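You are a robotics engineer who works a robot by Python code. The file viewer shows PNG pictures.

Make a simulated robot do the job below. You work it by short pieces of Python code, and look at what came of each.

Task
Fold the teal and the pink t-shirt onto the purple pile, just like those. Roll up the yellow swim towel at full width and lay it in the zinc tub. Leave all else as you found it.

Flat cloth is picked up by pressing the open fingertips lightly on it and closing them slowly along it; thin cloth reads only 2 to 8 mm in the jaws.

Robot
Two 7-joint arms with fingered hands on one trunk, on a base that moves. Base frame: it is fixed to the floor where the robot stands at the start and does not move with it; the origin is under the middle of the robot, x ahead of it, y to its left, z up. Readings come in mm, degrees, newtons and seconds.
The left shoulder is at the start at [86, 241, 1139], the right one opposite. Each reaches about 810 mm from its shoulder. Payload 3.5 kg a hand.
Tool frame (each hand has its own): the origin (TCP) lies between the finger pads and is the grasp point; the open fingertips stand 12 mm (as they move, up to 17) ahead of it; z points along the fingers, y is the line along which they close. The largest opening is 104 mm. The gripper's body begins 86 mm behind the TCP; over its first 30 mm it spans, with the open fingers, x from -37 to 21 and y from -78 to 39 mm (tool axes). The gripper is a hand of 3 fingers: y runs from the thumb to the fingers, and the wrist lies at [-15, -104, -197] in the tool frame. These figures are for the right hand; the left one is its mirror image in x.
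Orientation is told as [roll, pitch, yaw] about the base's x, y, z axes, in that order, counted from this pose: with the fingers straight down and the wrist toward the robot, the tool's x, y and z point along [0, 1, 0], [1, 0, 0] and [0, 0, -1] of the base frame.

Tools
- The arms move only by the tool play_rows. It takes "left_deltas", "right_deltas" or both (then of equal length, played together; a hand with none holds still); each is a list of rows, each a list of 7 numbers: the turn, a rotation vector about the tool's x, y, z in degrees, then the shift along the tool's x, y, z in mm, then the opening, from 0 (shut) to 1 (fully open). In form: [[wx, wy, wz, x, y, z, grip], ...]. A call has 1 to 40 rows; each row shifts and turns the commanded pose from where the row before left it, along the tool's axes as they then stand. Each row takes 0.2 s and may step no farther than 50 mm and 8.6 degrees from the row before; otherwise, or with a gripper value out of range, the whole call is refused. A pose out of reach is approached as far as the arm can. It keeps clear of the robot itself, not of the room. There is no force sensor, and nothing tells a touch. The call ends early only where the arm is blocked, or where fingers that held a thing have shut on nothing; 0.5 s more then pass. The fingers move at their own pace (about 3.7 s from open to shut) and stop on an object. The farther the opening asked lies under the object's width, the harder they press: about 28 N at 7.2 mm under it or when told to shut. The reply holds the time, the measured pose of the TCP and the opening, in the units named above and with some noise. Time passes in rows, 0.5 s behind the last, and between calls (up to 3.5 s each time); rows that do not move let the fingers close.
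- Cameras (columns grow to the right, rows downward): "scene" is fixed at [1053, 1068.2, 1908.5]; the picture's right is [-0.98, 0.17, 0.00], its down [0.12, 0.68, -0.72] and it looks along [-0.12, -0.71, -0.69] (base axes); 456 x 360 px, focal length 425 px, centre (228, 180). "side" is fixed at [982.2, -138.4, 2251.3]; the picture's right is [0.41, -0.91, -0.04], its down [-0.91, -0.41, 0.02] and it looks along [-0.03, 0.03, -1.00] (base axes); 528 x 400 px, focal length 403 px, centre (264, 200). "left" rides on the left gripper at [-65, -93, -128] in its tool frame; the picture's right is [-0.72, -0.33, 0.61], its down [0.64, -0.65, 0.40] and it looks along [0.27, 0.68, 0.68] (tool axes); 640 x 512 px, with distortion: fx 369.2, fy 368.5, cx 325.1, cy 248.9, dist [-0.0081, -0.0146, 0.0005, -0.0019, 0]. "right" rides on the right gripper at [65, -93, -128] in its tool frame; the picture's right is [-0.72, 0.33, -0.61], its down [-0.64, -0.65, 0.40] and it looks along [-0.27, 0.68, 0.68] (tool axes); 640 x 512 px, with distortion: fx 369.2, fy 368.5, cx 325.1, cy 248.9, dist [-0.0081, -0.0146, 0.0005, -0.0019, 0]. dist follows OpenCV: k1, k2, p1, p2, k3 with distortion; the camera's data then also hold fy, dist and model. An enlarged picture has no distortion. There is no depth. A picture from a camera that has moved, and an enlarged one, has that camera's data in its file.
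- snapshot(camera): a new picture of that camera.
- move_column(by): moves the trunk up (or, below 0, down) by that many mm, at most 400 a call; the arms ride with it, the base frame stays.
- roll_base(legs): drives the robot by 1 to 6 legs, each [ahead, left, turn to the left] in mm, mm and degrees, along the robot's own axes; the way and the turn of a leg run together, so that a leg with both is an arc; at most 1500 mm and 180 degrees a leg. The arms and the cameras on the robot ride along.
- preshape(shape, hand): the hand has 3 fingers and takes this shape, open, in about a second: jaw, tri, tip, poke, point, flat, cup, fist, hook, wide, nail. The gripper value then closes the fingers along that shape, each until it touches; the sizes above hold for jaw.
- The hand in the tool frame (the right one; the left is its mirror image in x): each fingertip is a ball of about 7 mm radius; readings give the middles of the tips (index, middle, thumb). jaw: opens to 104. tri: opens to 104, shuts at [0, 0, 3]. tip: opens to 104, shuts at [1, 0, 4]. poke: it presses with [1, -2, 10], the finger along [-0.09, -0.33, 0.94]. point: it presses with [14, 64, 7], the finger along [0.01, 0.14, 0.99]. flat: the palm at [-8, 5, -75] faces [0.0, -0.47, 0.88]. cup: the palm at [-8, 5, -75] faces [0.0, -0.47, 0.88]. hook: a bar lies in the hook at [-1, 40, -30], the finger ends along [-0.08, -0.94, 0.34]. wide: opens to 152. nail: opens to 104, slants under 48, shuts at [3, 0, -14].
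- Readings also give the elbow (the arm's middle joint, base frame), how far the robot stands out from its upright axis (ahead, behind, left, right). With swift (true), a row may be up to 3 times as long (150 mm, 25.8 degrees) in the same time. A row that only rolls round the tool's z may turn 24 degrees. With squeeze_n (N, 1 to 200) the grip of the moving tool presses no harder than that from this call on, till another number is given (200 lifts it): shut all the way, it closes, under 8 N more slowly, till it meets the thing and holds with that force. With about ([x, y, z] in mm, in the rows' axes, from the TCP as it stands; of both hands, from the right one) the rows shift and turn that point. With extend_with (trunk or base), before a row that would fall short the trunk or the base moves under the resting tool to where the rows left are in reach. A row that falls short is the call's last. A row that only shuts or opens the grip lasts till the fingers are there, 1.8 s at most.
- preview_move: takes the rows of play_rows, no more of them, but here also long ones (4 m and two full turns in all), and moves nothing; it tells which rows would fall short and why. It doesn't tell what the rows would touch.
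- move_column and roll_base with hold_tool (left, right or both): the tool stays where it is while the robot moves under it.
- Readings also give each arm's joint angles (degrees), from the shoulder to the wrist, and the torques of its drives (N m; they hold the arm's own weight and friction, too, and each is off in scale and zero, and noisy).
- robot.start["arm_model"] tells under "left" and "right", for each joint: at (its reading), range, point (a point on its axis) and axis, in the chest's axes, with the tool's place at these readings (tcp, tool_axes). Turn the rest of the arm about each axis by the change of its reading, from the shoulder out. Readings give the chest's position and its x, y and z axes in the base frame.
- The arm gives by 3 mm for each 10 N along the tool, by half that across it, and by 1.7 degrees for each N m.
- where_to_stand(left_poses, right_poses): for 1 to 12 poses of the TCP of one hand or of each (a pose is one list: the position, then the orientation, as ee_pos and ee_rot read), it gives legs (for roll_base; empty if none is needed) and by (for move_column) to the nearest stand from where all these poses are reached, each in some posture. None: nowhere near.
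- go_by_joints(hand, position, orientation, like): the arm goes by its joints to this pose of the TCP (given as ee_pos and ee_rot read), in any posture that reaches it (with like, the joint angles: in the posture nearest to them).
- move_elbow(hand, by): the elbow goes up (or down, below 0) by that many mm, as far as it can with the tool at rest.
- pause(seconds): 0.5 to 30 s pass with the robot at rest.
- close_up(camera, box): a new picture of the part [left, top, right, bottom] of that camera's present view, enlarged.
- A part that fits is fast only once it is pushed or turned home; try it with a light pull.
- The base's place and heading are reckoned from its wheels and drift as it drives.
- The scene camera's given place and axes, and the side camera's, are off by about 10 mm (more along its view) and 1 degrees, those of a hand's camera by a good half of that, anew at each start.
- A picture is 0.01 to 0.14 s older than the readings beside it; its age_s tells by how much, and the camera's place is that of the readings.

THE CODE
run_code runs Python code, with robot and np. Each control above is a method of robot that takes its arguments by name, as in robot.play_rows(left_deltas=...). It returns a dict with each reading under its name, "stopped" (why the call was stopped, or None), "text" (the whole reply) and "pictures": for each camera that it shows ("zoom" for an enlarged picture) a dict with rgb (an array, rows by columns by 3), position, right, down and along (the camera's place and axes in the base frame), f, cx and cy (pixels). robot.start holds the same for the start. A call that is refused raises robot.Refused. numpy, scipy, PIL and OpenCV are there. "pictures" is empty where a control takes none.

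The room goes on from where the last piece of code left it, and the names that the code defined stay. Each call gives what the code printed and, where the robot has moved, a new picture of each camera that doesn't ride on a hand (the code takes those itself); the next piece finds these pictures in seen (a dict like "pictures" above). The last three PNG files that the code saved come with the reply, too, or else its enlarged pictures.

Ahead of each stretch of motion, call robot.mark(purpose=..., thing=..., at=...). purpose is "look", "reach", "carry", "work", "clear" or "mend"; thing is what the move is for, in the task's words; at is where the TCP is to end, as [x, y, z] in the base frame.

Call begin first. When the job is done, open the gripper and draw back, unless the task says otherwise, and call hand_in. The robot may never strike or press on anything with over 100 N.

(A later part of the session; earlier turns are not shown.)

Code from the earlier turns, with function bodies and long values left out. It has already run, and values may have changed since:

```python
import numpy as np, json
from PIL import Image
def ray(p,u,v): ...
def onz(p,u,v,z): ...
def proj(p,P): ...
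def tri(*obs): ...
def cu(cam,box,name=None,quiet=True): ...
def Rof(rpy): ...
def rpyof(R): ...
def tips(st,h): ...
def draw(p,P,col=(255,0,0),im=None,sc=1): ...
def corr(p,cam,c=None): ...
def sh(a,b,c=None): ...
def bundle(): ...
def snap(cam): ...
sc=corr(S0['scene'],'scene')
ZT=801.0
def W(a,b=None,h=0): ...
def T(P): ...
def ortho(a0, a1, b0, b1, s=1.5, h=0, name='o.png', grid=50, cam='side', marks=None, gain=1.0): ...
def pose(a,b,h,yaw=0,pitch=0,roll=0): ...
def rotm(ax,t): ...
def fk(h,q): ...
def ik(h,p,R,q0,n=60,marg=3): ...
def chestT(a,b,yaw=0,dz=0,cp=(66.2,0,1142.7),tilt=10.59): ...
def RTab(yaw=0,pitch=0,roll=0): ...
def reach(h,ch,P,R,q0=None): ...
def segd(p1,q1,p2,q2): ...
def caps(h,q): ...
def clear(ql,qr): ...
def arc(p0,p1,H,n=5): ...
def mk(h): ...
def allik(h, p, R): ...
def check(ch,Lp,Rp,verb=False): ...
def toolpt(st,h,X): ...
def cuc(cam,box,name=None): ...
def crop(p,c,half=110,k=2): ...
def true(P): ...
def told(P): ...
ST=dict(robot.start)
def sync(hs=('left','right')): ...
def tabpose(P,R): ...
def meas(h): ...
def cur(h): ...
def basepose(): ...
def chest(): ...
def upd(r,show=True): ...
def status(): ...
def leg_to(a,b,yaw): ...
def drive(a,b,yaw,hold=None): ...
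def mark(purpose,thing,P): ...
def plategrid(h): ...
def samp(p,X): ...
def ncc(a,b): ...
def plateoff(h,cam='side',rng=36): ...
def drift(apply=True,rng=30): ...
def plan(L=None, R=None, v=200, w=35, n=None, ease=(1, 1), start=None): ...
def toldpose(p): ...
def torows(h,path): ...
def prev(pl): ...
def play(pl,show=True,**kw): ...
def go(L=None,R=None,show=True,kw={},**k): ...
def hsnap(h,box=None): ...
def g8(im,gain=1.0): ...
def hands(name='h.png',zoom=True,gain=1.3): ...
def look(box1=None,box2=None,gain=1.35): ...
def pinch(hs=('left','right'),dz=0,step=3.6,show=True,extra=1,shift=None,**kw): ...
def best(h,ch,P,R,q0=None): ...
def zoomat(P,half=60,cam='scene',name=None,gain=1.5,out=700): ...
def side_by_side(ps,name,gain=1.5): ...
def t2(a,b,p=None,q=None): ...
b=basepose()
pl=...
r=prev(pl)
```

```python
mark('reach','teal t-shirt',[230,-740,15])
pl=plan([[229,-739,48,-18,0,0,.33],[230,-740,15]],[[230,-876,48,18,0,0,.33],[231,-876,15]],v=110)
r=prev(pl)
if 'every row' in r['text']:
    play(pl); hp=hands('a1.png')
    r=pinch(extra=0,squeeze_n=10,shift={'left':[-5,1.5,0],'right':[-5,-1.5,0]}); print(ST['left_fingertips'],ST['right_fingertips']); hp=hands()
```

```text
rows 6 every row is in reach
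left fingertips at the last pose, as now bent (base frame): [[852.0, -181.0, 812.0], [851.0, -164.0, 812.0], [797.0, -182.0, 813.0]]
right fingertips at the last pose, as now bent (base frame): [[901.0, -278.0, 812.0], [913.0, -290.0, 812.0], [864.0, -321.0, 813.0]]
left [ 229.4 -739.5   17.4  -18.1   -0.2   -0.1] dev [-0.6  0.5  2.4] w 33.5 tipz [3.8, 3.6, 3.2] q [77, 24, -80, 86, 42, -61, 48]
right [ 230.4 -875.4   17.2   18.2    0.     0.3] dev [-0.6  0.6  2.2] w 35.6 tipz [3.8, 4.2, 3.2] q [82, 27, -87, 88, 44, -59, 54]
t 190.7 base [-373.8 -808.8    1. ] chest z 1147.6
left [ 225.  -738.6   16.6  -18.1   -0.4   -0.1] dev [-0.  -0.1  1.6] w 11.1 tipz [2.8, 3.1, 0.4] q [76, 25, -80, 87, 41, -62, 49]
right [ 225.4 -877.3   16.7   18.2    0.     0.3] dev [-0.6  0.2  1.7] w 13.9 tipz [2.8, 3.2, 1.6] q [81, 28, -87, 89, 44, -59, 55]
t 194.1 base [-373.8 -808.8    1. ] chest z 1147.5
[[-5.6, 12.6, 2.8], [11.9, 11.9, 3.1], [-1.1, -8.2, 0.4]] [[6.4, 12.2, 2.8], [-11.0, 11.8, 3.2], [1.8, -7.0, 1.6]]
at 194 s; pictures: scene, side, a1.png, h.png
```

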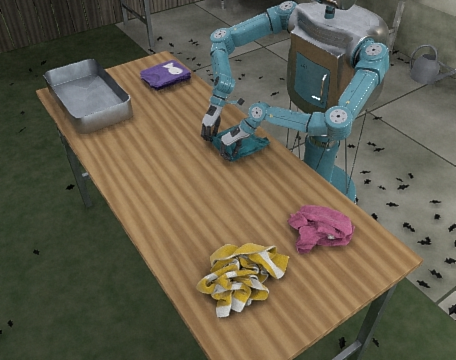

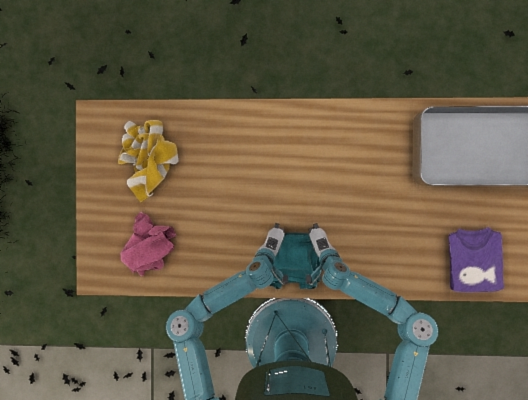

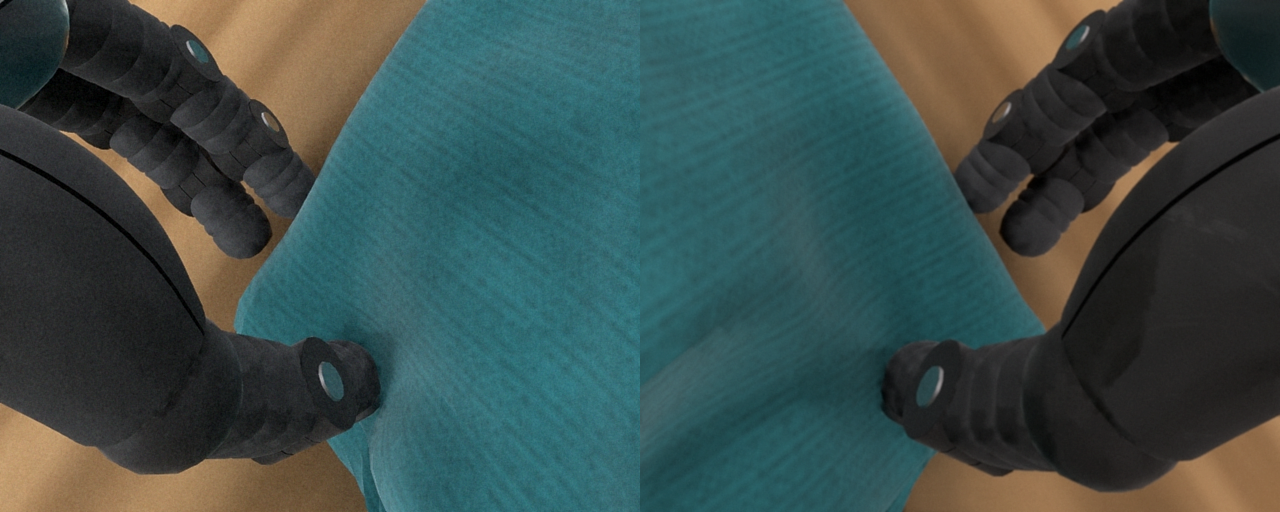

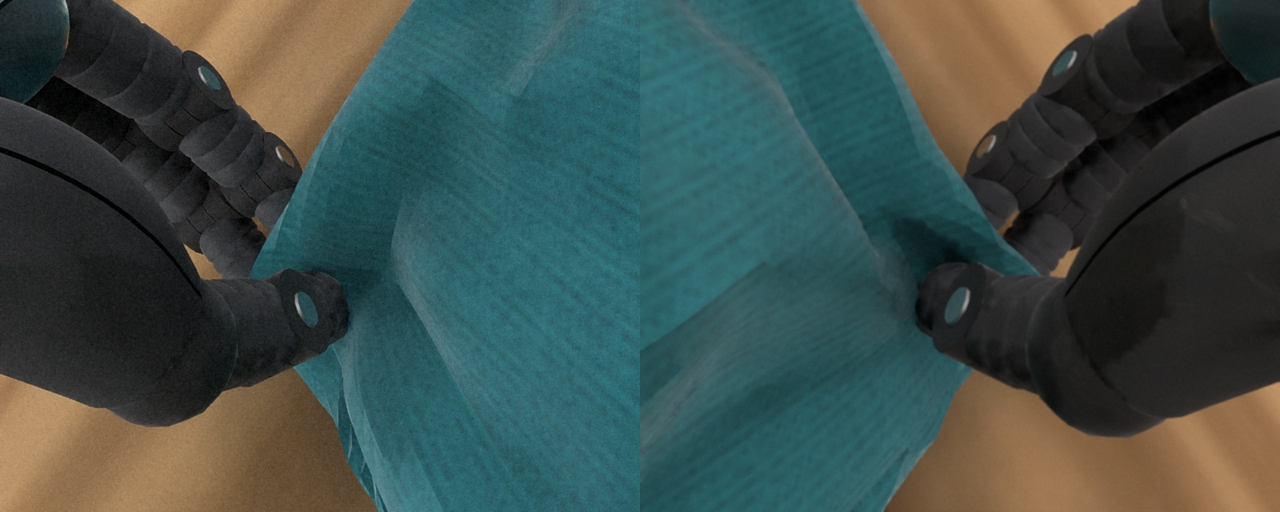

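```python
for uv in [(335,73),(397,52),(425,85),(152,52),(125,22)]: print(uv,T(onz(sc,*uv,0))[:2])
mark('carry','teal t-shirt',[225,-738,275])
pl=plan([[205,-738,90,-18,-3],[200,-738,190,-18,-15],[215,-738,275,-18,-28]],[[205,-877,90,18,-3],[200,-877,190,18,-15],[215,-877,275,18,-28]],v=130)
r=prev(pl)
if 'every row' in r['text']:
    play(pl); v=look([235,190,365,290],[170,50,300,170]); hp=hands(zoom=False)
```

```text
(335, 73) [-1679.4 -1925.2]
(397, 52) [-2422.4 -1871.3]
(425, 85) [-2153.3 -1352.8]
(152, 52) [ -544.6 -3196.4]
(125, 22) [ -613.3 -3965.2]
rows 13 every row is in reach
left fingertips at the last pose, as now bent (base frame): [[823.0, -188.0, 1079.0], [821.0, -171.0, 1079.0], [804.0, -185.0, 1071.0]]
right fingertips at the last pose, as now bent (base frame): [[875.0, -297.0, 1079.0], [887.0, -309.0, 1079.0], [865.0, -312.0, 1072.0]]
left [ 213.9 -737.1  274.8  -18.1  -28.1    0.2] dev [-1.1  0.9 -0.2] w 5.7 tipz [4.6, 3.9, 2.2] q [91, 35, -68, 117, 35, -74, 60]
right [ 214.2 -876.9  275.    18.1  -27.8    0.2] dev [-0.8  0.1  0. ] w 13.6 tipz [2.8, 3.2, 1.4] q [98, 39, -75, 118, 37, -72, 66]
t 197.2 base [-373.8 -808.8    1. ] chest z 1146.4
at 198 s; pictures: scene, side, a1.png, a2.png, h.png
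```

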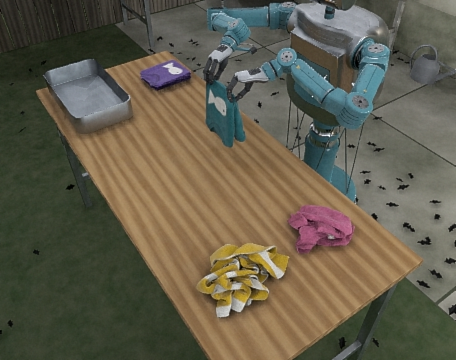

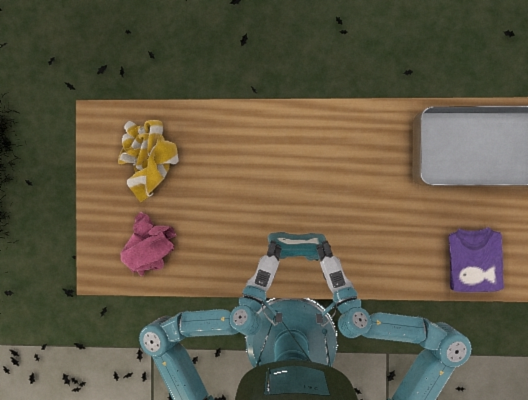

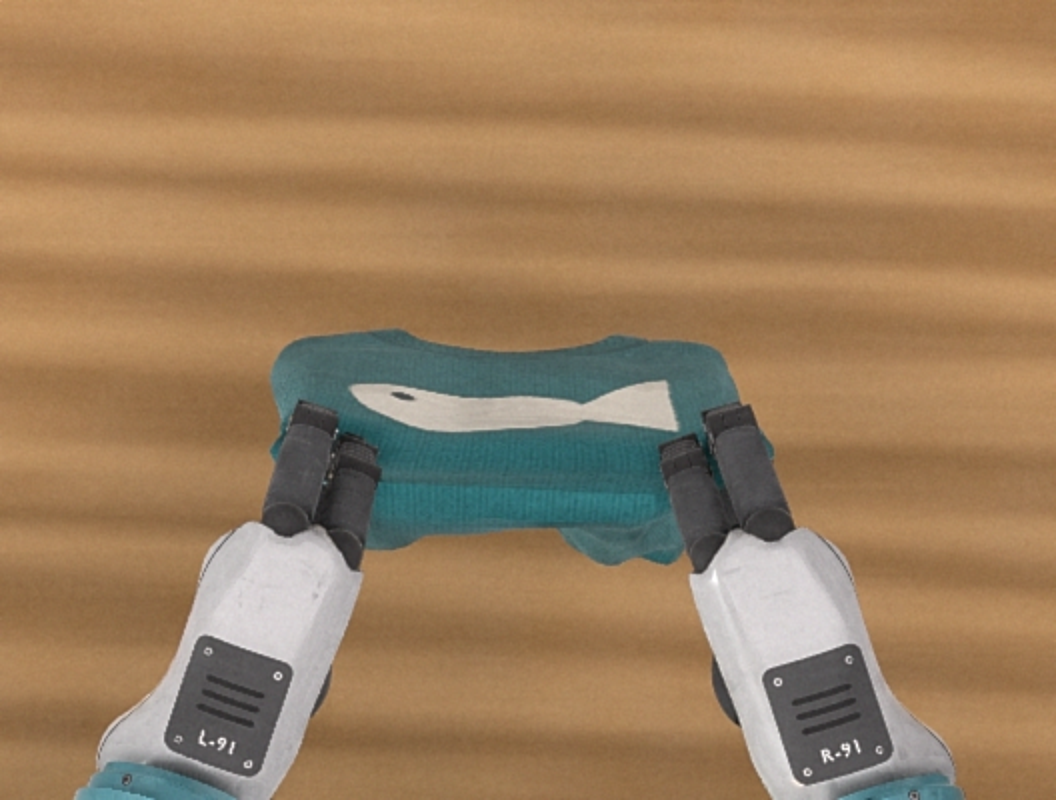

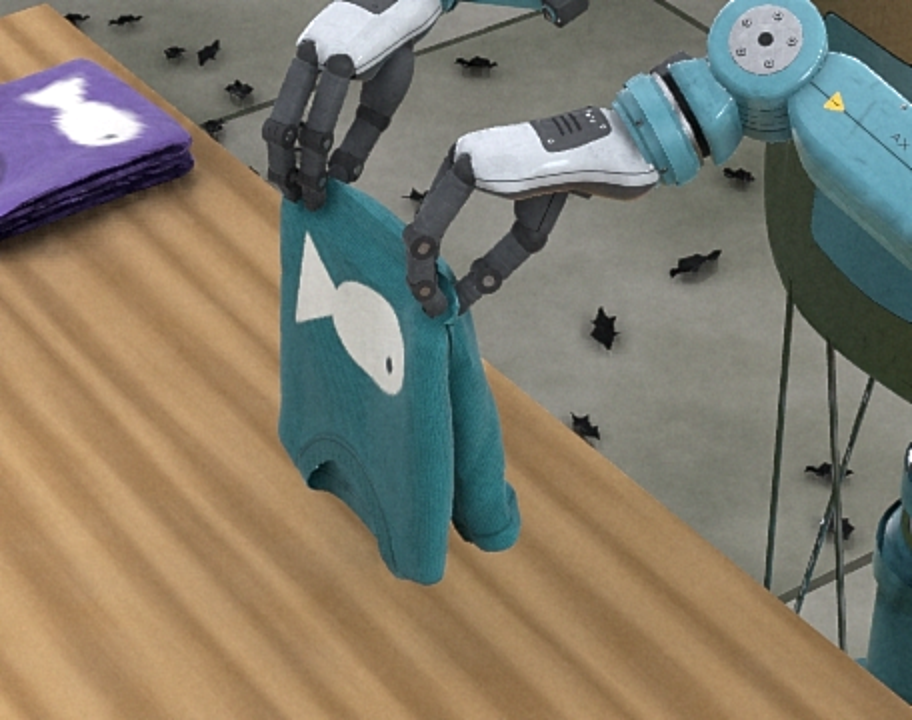

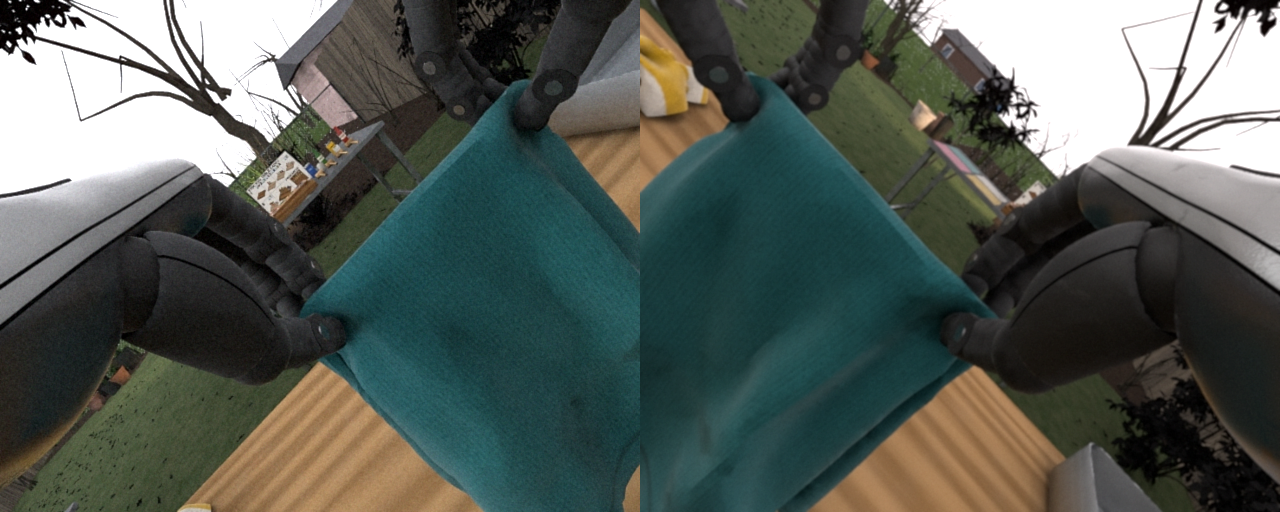

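```python
s1=v['side'];s2=v['scene']
def tt(a,b,p=None,q=None,k=2): X,r_=tri((p or s1,a[0]/k,a[1]/k),(q or s2,b[0]/k,b[1]/k)); return T(X),r_
print('neckL',tt((395,331),(395,575)),'shoulderL',tt((285,345),(440,582)),'neckR',tt((612,337),(310,487)))
mark('carry','teal t-shirt',[180,-1357,275])
drive(-412,-1452,3); drift(rng=30)
```

```text
neckL (array([ 243.7, -761. ,   61.5]), [3.5, 3.5]) shoulderL (array([ 239.9, -714.4,   85.3]), [3.1, 3.1]) neckR (array([ 245.6, -854.6,   75. ]), [0.9, 0.9])
left [  178.3 -1350.3   274.7   -15.5   -28.1     0.2] dev [0. 0. 0.] w 5.7 tipz [4.6, 3.9, 2.2] q [91, 35, -68, 116, 35, -74, 60]
right [  184.8 -1490.    274.5    20.6   -27.8     0.2] dev [0. 0. 0.] w 13.6 tipz [2.8, 3.2, 1.4] q [98, 39, -75, 118, 37, -72, 66]
t 201.8 base [ -410.  -1451.8     3.4] chest z 1146.4
left offset (a,b) [-2.8  2.6] ncc 0.80
right offset (a,b) [-42.3 -16.1] ncc 0.00
turn 0.00 base [ -412.8 -1449.2     3.4]
at 203 s; pictures: scene, side, 498_zoom.png, 499_zoom.png
```

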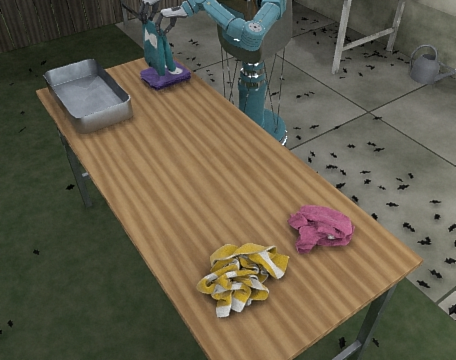

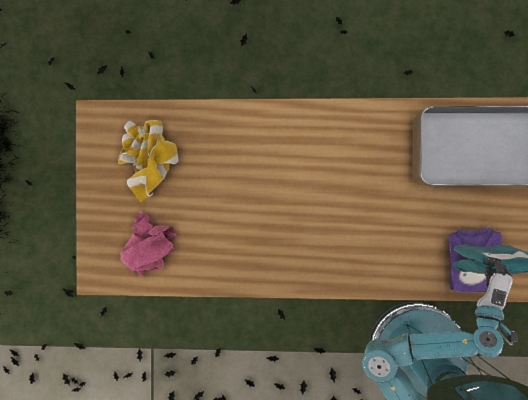

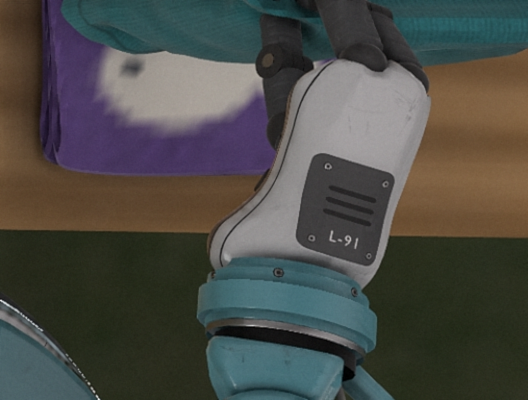

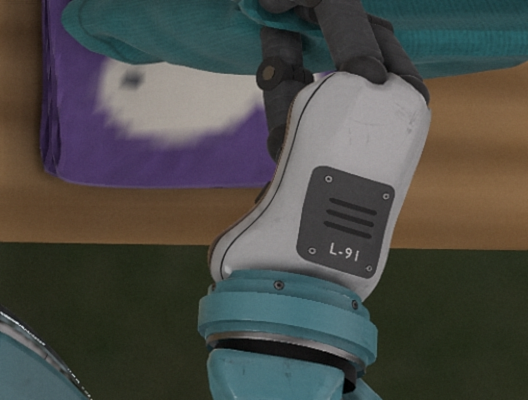

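```python
z1=zoomat([180,-1400,80],130,'side'); z2=zoomat([180,-1400,110],170,'scene'); side_by_side([z1,z2],'a1.png'); status()
```

```text
left [  175.5 -1347.8   274.7   -15.5   -28.1     0.2] dev [0. 0. 0.] w 5.7 tipz [4.6, 3.9, 2.2] q [91, 35, -68, 116, 35, -74, 60]
right [  182.  -1487.5   274.5    20.6   -27.8     0.2] dev [0. 0. 0.] w 13.6 tipz [2.8, 3.2, 1.4] q [98, 39, -75, 118, 37, -72, 66]
t 201.8 base [ -412.8 -1449.2     3.4] chest z 1146.4
at 203 s; pictures: a1.png
```

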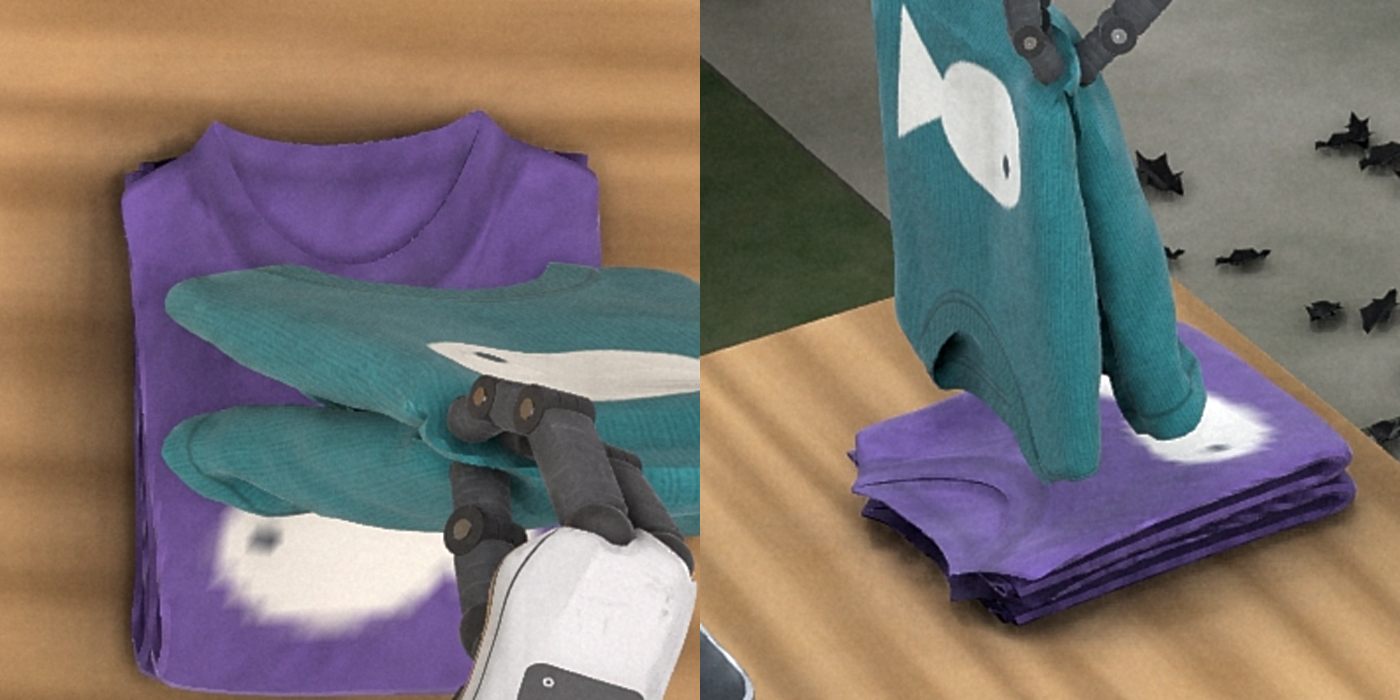

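```python
for nm,a,b in [('shL',(168,303),(1085,478)),('hemL',(163,452),(1175,438)),('neckL',(280,265),(1043,480)),('neckR',(550,263),(940,385)),('pile neckL',(214,122),(972,574)),('pile neckR',(478,112),(852,487))]: print(nm,*t2(a,b))
```

```text
shL [  198.  -1334.7    78.5] [1.7, 1.7]
hemL [  146.2 -1332.7    83.9] [4.7, 4.7]
neckL [  205.1 -1382.     57.3] [3.9, 3.9]
neckR [  209.8 -1477.2    66.9] [2.1, 2.1]
pile neckL [  255.7 -1368.5    29.5] [4.9, 4.9]
pile neckR [  265.4 -1468.7    32.2] [0.3, 0.3]
at 203 s; pictures: none, as the robot has not moved
```

```python
def both(a,b,h,half=69.7,yaw=3,inw=18,pit=0,g=None,roll=0):
    d=half*np.array([-np.sin(np.radians(yaw)),np.cos(np.radians(yaw))])
    return [a+d[0],b+d[1],h,yaw-inw,pit,roll,g],[a-d[0],b-d[1],h,yaw+inw,pit,-roll,g]
def plan2(ws,**k):
    L,R=zip(*ws); return plan(list(L),list(R),**k)
mark('carry','teal t-shirt',[140,-1355,172])
pl=plan2([both(270,-1417,272,pit=-34),both(298,-1416,250,pit=-38),both(280,-1417,231,pit=-38),both(215,-1421,212,pit=-38),both(140,-1426,170,pit=-38)],v=110)
r=prev(pl)
if 'every row' in r['text']:
    play(pl); z1=zoomat([180,-1400,60],140,'side'); z2=zoomat([180,-1400,90],170,'scene'); side_by_side([z1,z2],'a1.png'); hp=hands(zoom=False)
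```

```text
rows 16 every row is in reach
left fingertips at the last pose, as now bent (base frame): [[1018.0, -782.0, 974.0], [1015.0, -765.0, 974.0], [1002.0, -780.0, 965.0]]
right fingertips at the last pose, as now bent (base frame): [[1077.0, -888.0, 976.0], [1090.0, -899.0, 976.0], [1070.0, -903.0, 966.0]]
left [  136.2 -1356.6   169.9   -15.2   -38.      0.2] dev [-0.1 -0.2 -0.1] w 5.7 tipz [4.6, 3.9, 2.2] q [67, 38, -72, 128, -1, -70, 70]
right [  143.6 -1495.7   170.3    21.1   -38.     -0. ] dev [-0.  -0.1  0.3] w 13.4 tipz [2.8, 3.2, 1.4] q [74, 44, -79, 130, 0, -69, 77]
t 206.6 base [ -412.8 -1449.5     3.4] chest z 1145.7
at 207 s; pictures: scene, side, a1.png, h.png
```

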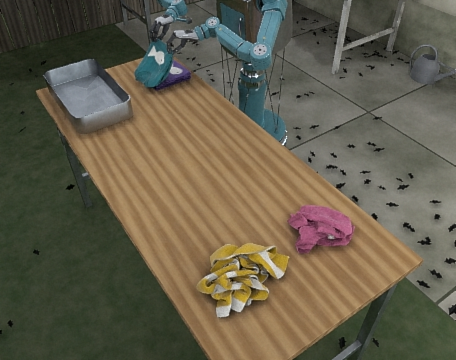

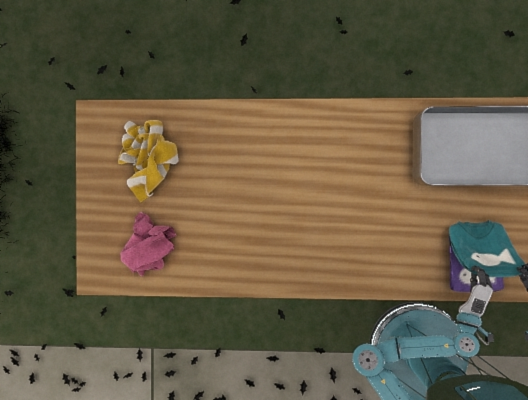

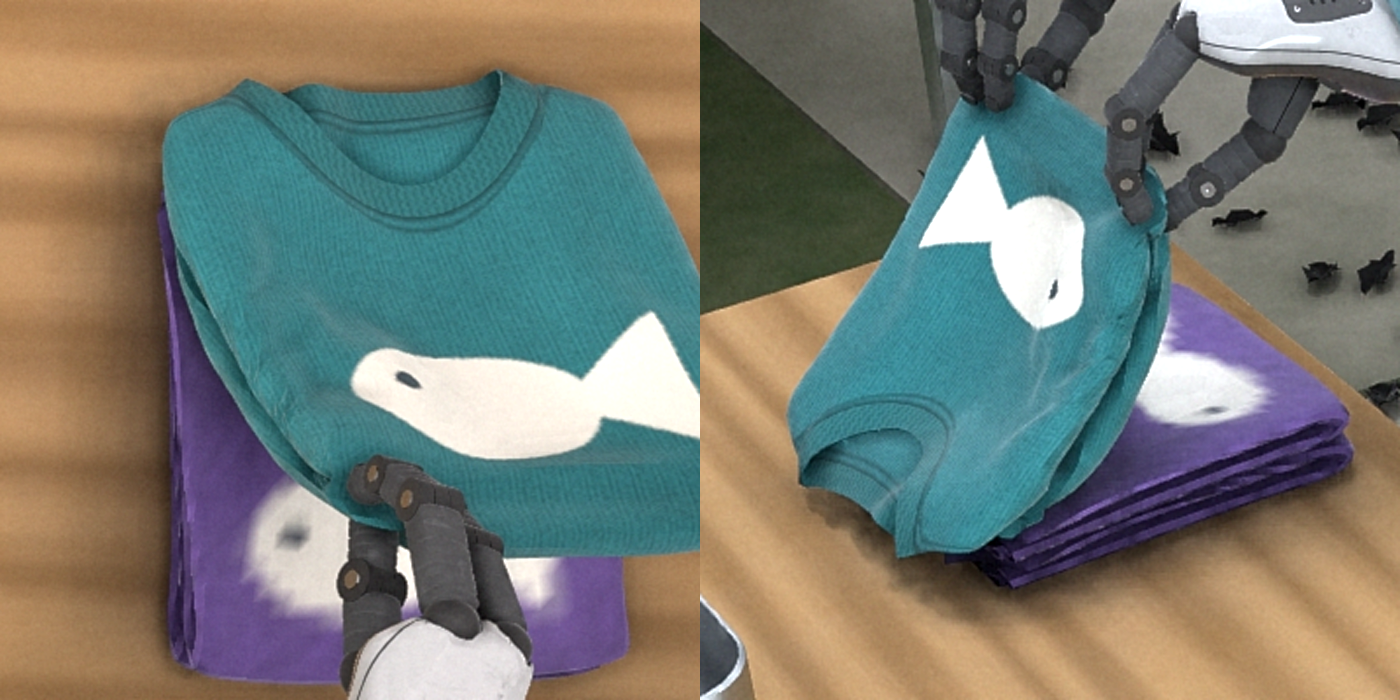

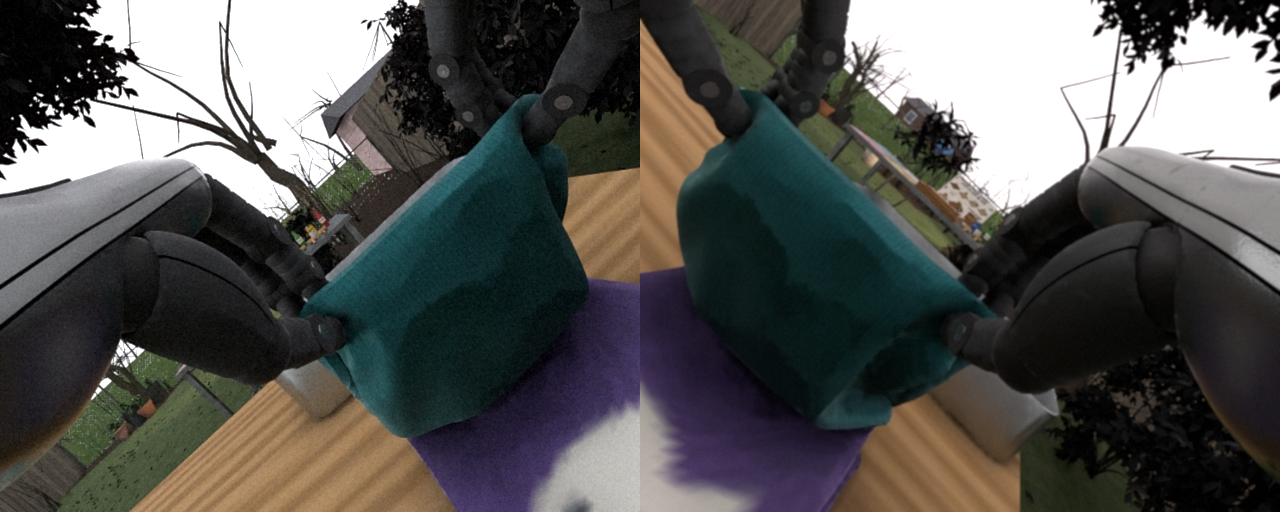

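```python
mark('carry','teal t-shirt',[56,-1361,64])
pl=plan2([both(85,-1429,122,pit=-36),both(58,-1431,66,pit=-32)],v=90)
r=prev(pl)
if 'every row' in r['text']:
    play(pl); z1=zoomat([160,-1410,60],150,'side'); z2=zoomat([150,-1400,60],170,'scene'); side_by_side([z1,z2],'a1.png'); hp=hands(zoom=False)
```

```text
rows 10 every row is in reach
left fingertips at the last pose, as now bent (base frame): [[947.0, -822.0, 869.0], [944.0, -805.0, 869.0], [930.0, -819.0, 861.0]]
right fingertips at the last pose, as now bent (base frame): [[1006.0, -927.0, 871.0], [1018.0, -939.0, 871.0], [997.0, -943.0, 863.0]]
left [   54.3 -1362.1    66.7   -15.1   -32.1     0.1] dev [-0.1 -0.7  0.7] w 5.7 tipz [4.6, 3.9, 2.2] q [53, 40, -81, 134, -17, -74, 75]
right [   61.6 -1501.     65.8    21.2   -32.2    -0.2] dev [-0.  -0.4 -0.2] w 13.4 tipz [2.8, 3.2, 1.4] q [59, 45, -88, 136, -18, -74, 82]
t 209.3 base [ -412.8 -1449.5     3.4] chest z 1146.2
at 210 s; pictures: scene, side, a1.png, h.png
```

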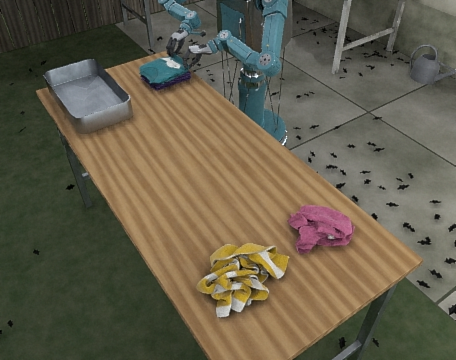

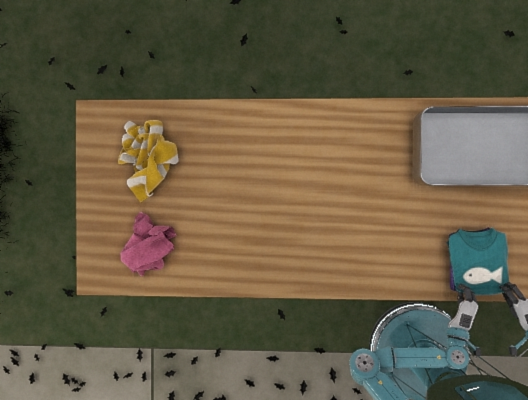

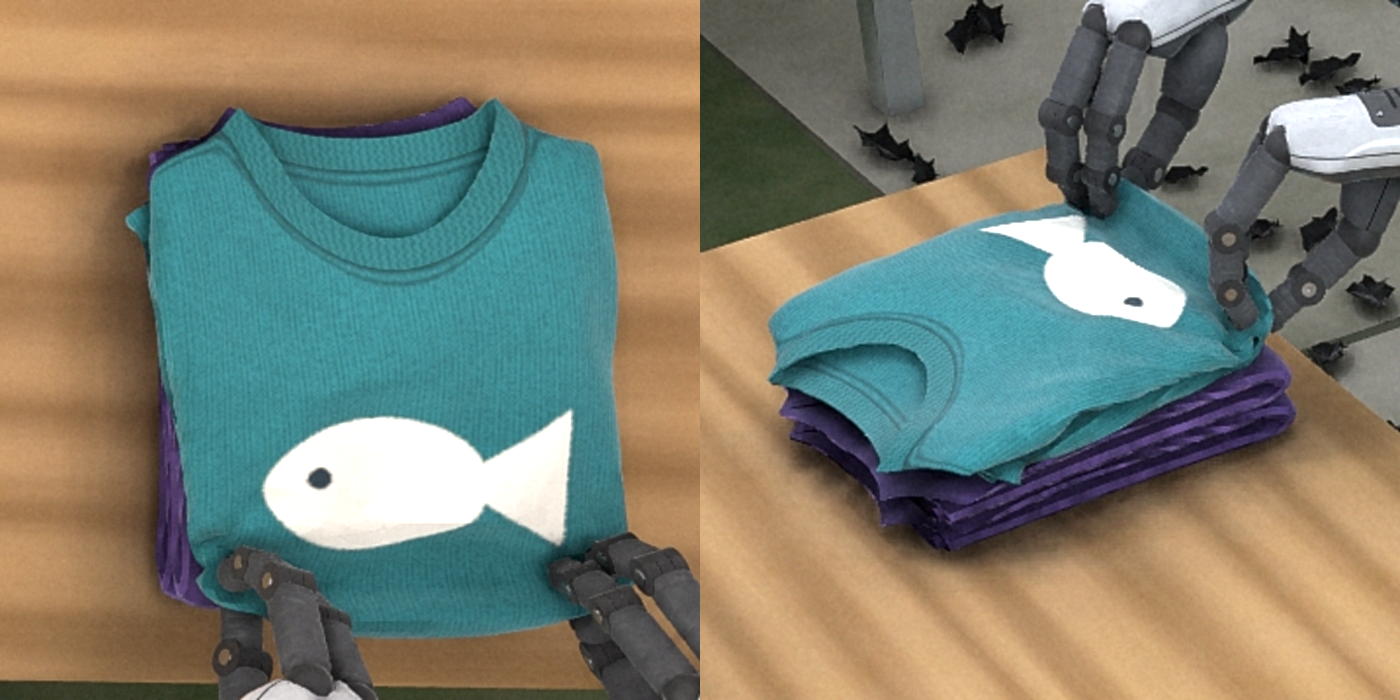

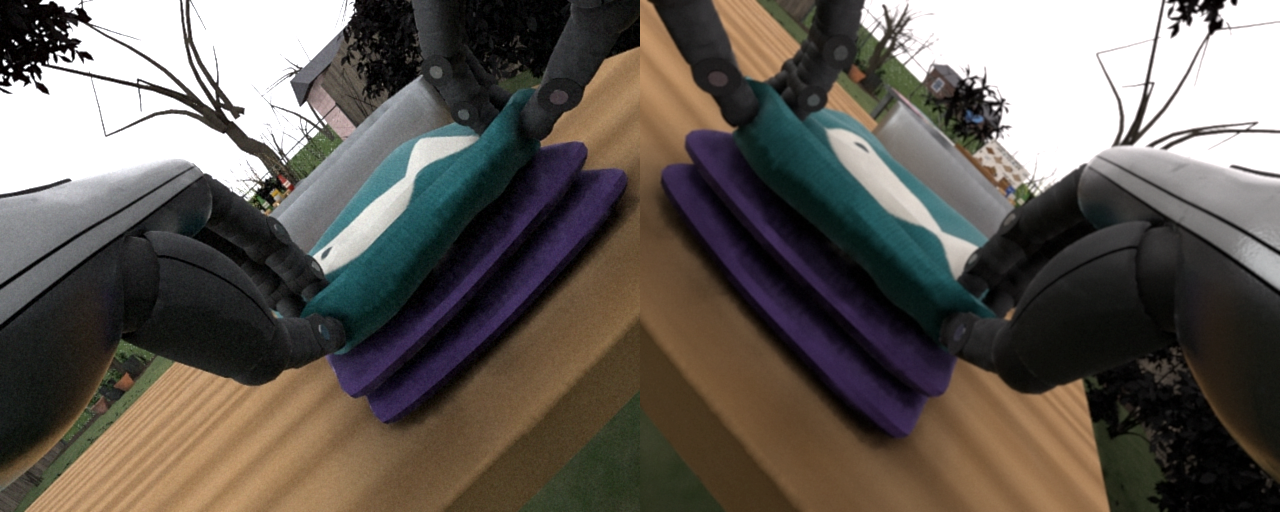

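```python
mark('clear','teal t-shirt',[70,-1340,160])
pl=plan2([both(63,-1430,61,pit=-32),both(58,-1430,62,pit=-30,g=.22),both(42,-1430,80,pit=-18,g=.28),both(70,-1430,160,half=95,pit=-3,g=.4)],v=130)
r=prev(pl)
if 'every row' in r['text']:
    play(pl); z1=zoomat([160,-1410,60],150,'side'); z2=zoomat([150,-1400,60],170,'scene'); side_by_side([z1,z2],'a1.png'); hp=hands(zoom=False)
```

```text
rows 12 every row is in reach
left fingertips at the last pose, as now bent (base frame): [[945.0, -793.0, 957.0], [942.0, -777.0, 957.0], [926.0, -792.0, 959.0]]
right fingertips at the last pose, as now bent (base frame): [[1028.0, -943.0, 959.0], [1041.0, -955.0, 959.0], [1019.0, -960.0, 960.0]]
left [   64.4 -1335.7   159.2   -15.     -3.1    -0.1] dev [-0.7 -0.6 -0.8] w 41.3 tipz [3.5, 3.7, 2.7] q [76, 34, -61, 127, 45, -94, 59]
right [   74.4 -1525.2   160.     21.1    -3.      0. ] dev [-0.6 -0.3  0. ] w 40.5 tipz [4.2, 3.7, 3.8] q [83, 42, -68, 130, 49, -88, 63]
t 213.2 base [ -412.8 -1449.5     3.4] chest z 1146.5
at 213 s; pictures: scene, side, a1.png, h.png
```

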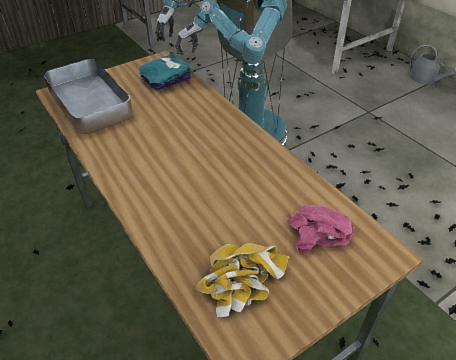

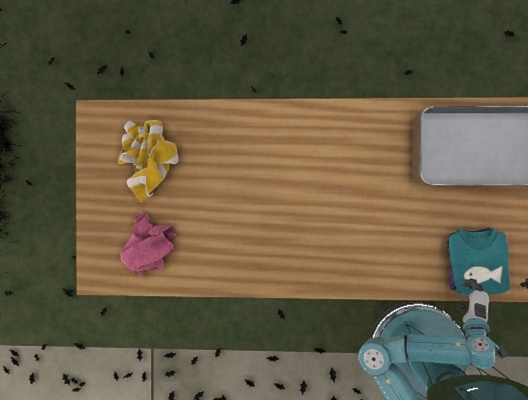

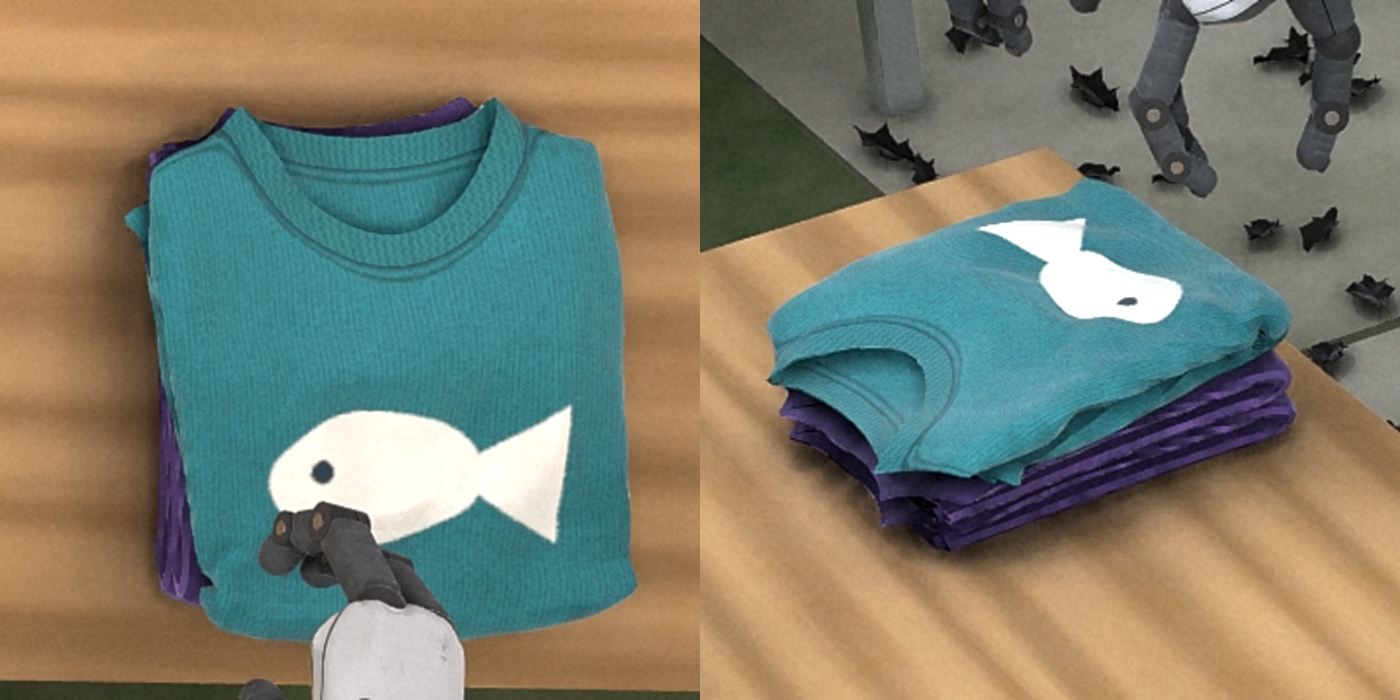

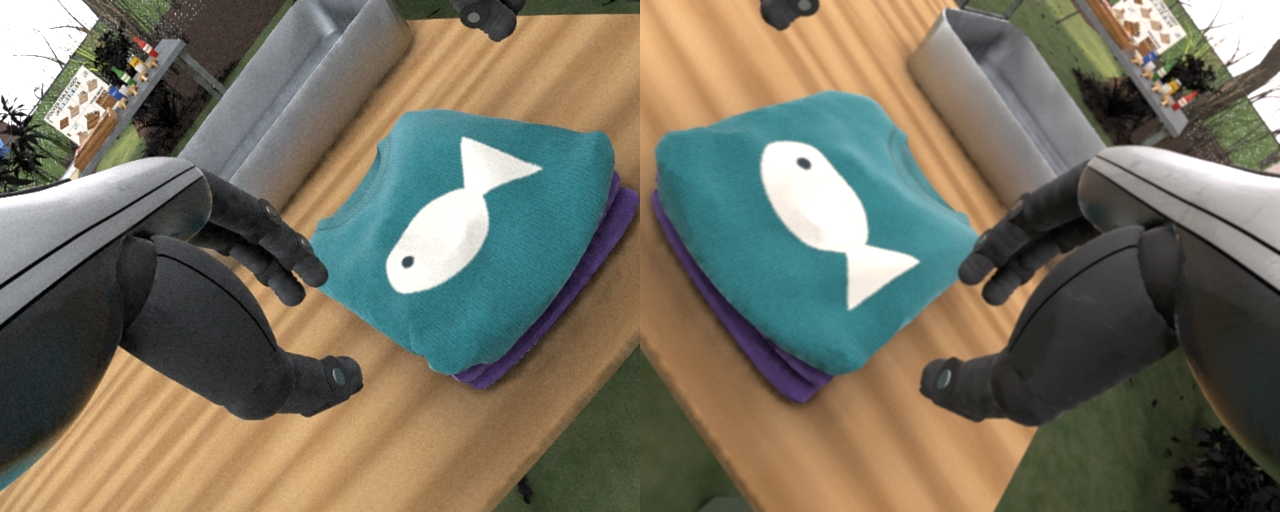

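```python
for nm,a,b,l,r_ in [('eye',(322,471),(1127,301),(408,262),(164,164)),('tail far',(570,404),(978,228),(462,138),(278,262)),('tail near',(556,543),(1085,218),(542,169),(208,311))]:
    X,e=tri((z1,*a),(z2,b[0]-700,b[1]),(hp['left'],*l),(hp['right'],*r_)); print(nm,T(X),e, T(tri((hp['left'],*l),(hp['right'],*r_))[0]))
print(t2((238,108),(878,472)),t2((495,98),(768,380)))
tb=cuc('scene',[30,45,150,140]); ts=cuc('side',[400,90,528,200])
Image.fromarray(g8(tb['rgb'],1.3)).resize((912,720)).save('a1.png');Image.fromarray(g8(ts['rgb'],1.3)).resize((1056,800)).save('a2.png')
```

```text
eye [  111.8 -1388.4    78.5] [1.8, 0.7, 2.2, 0.9] [  115.  -1386.6    73.9]
tail far [  142.1 -1485.5    83.4] [3.3, 0.2, 3.6, 0.9] [  148.3 -1485.4    76.1]
tail near [   82.3 -1487.6    70.3] [3.5, 0.6, 3.9, 1.1] [   87.5 -1487.8    61.7]
(array([  261.2, -1367.8,    46. ]), [0.1, 0.1]) (array([  266.5, -1476.1,    45.3]), [0.1, 0.1])
at 213 s; pictures: a1.png, a2.png
```

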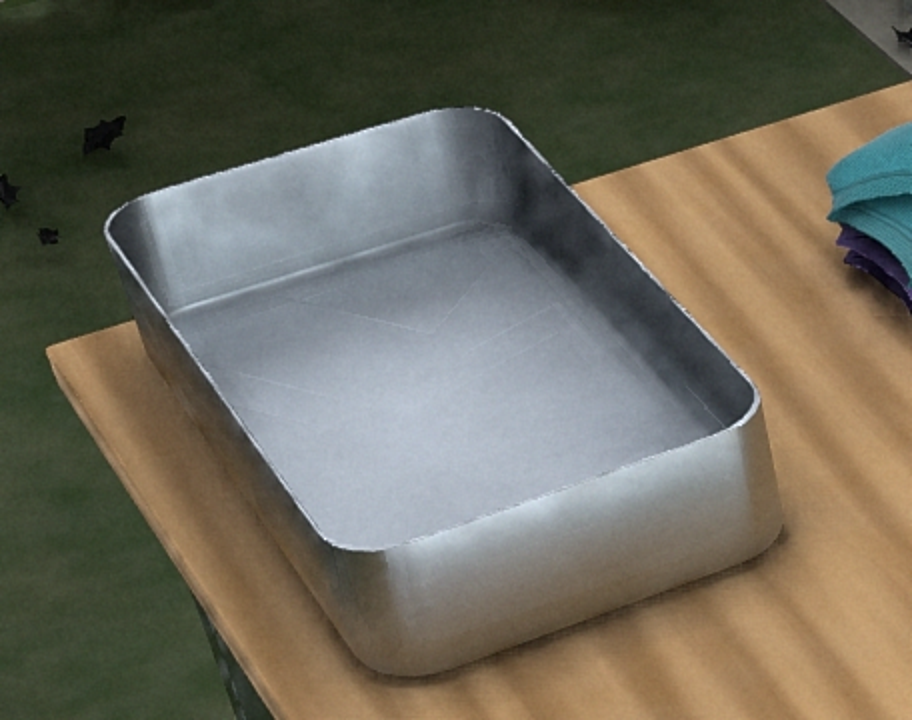

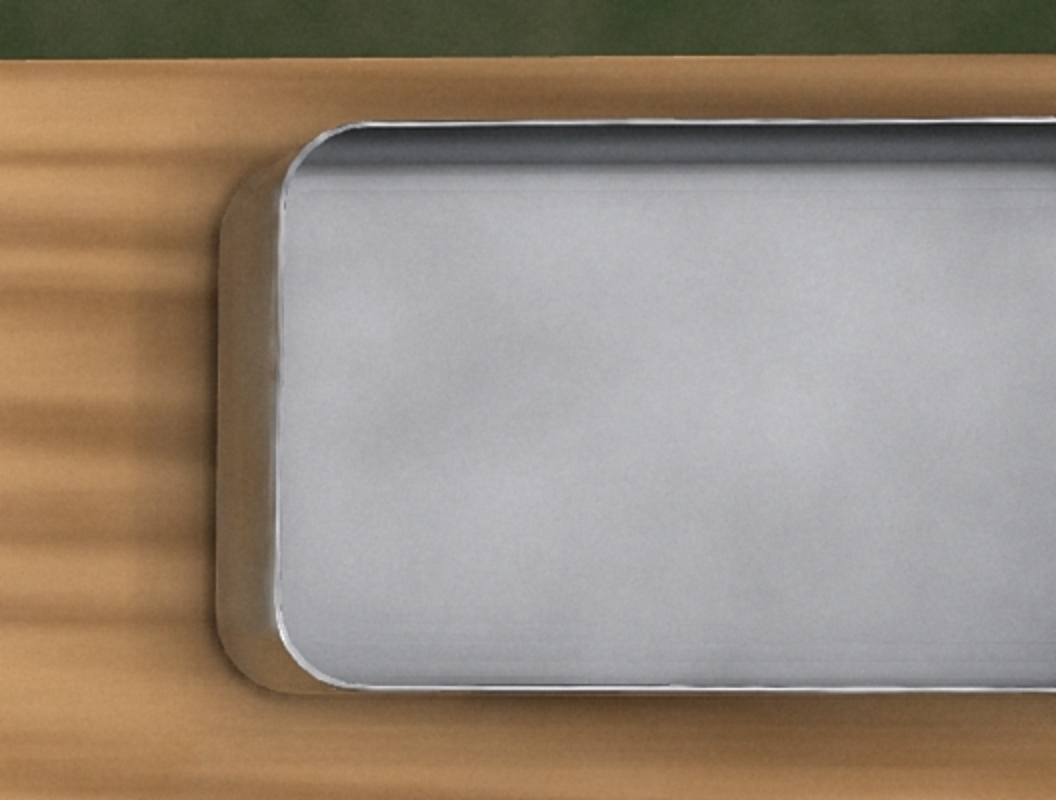

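```python
for hh in (90,100,110):
    print(hh,'side: far',T(onz(ts,700/2,122/2,ZT+hh))[0].round(),'near',T(onz(ts,700/2,689/2,ZT+hh))[0].round(),'left',T(onz(ts,279/2,400/2,ZT+hh))[1].round(),
     '| scene: far',T(onz(tb,215/2,390/2,ZT+hh))[0].round(),'near',T(onz(tb,640/2,260/2,ZT+hh))[0].round(),'left',T(onz(tb,560/2,485/2,ZT+hh))[1].round(),'right',T(onz(tb,290/2,152/2,ZT+hh))[1].round())
z1=zoomat([190,-265,30],130,'side',out=800); z2=zoomat([190,-265,30],135,'scene',out=800); side_by_side([z1,z2],'a1.png',1.5)
```

```text
90 side: far 667.0 near 411.0 left -1218.0 | scene: far 669.0 near 410.0 left -1223.0 right -1674.0
100 side: far 665.0 near 410.0 left -1214.0 | scene: far 671.0 near 415.0 left -1208.0 right -1654.0
110 side: far 663.0 near 410.0 left -1211.0 | scene: far 674.0 near 420.0 left -1193.0 right -1635.0
at 213 s; pictures: a1.png
```

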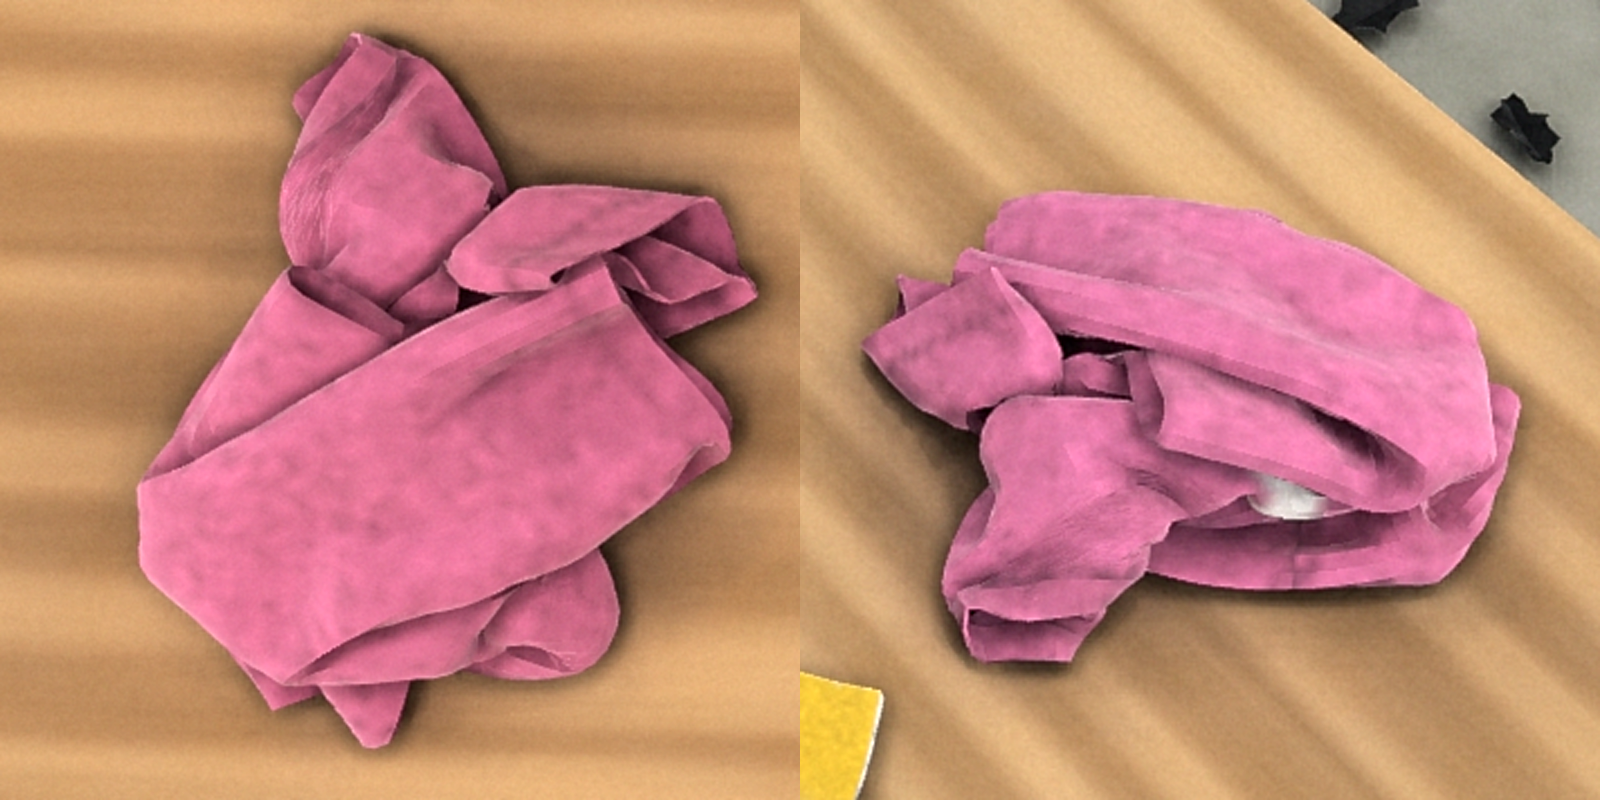

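```python
mark('reach','pink t-shirt',[130,-210,160])
drive(-375,-310,0); drift(rng=36)
hp=hands(zoom=False)
```

```text
left [ 113.1 -227.7  159.   -19.1   -3.1   -0.2] dev [0. 0. 0.] w 41.3 tipz [3.5, 3.7, 2.7] q [76, 34, -61, 128, 45, -94, 59]
right [ 110.5 -418.1  159.9   17.    -2.9   -0.1] dev [0. 0. 0.] w 40.5 tipz [4.2, 3.7, 3.8] q [83, 42, -68, 130, 49, -88, 63]
t 218.8 base [-365.6 -305.6   -0.6] chest z 1146.5
left offset (a,b) [  7.1 -20.3] ncc 0.94
right offset (a,b) [  5.6 -21.8] ncc 0.92
turn -0.27 base [-359.1 -324.4   -0.9]
at 219 s; pictures: scene, side, h.png
```

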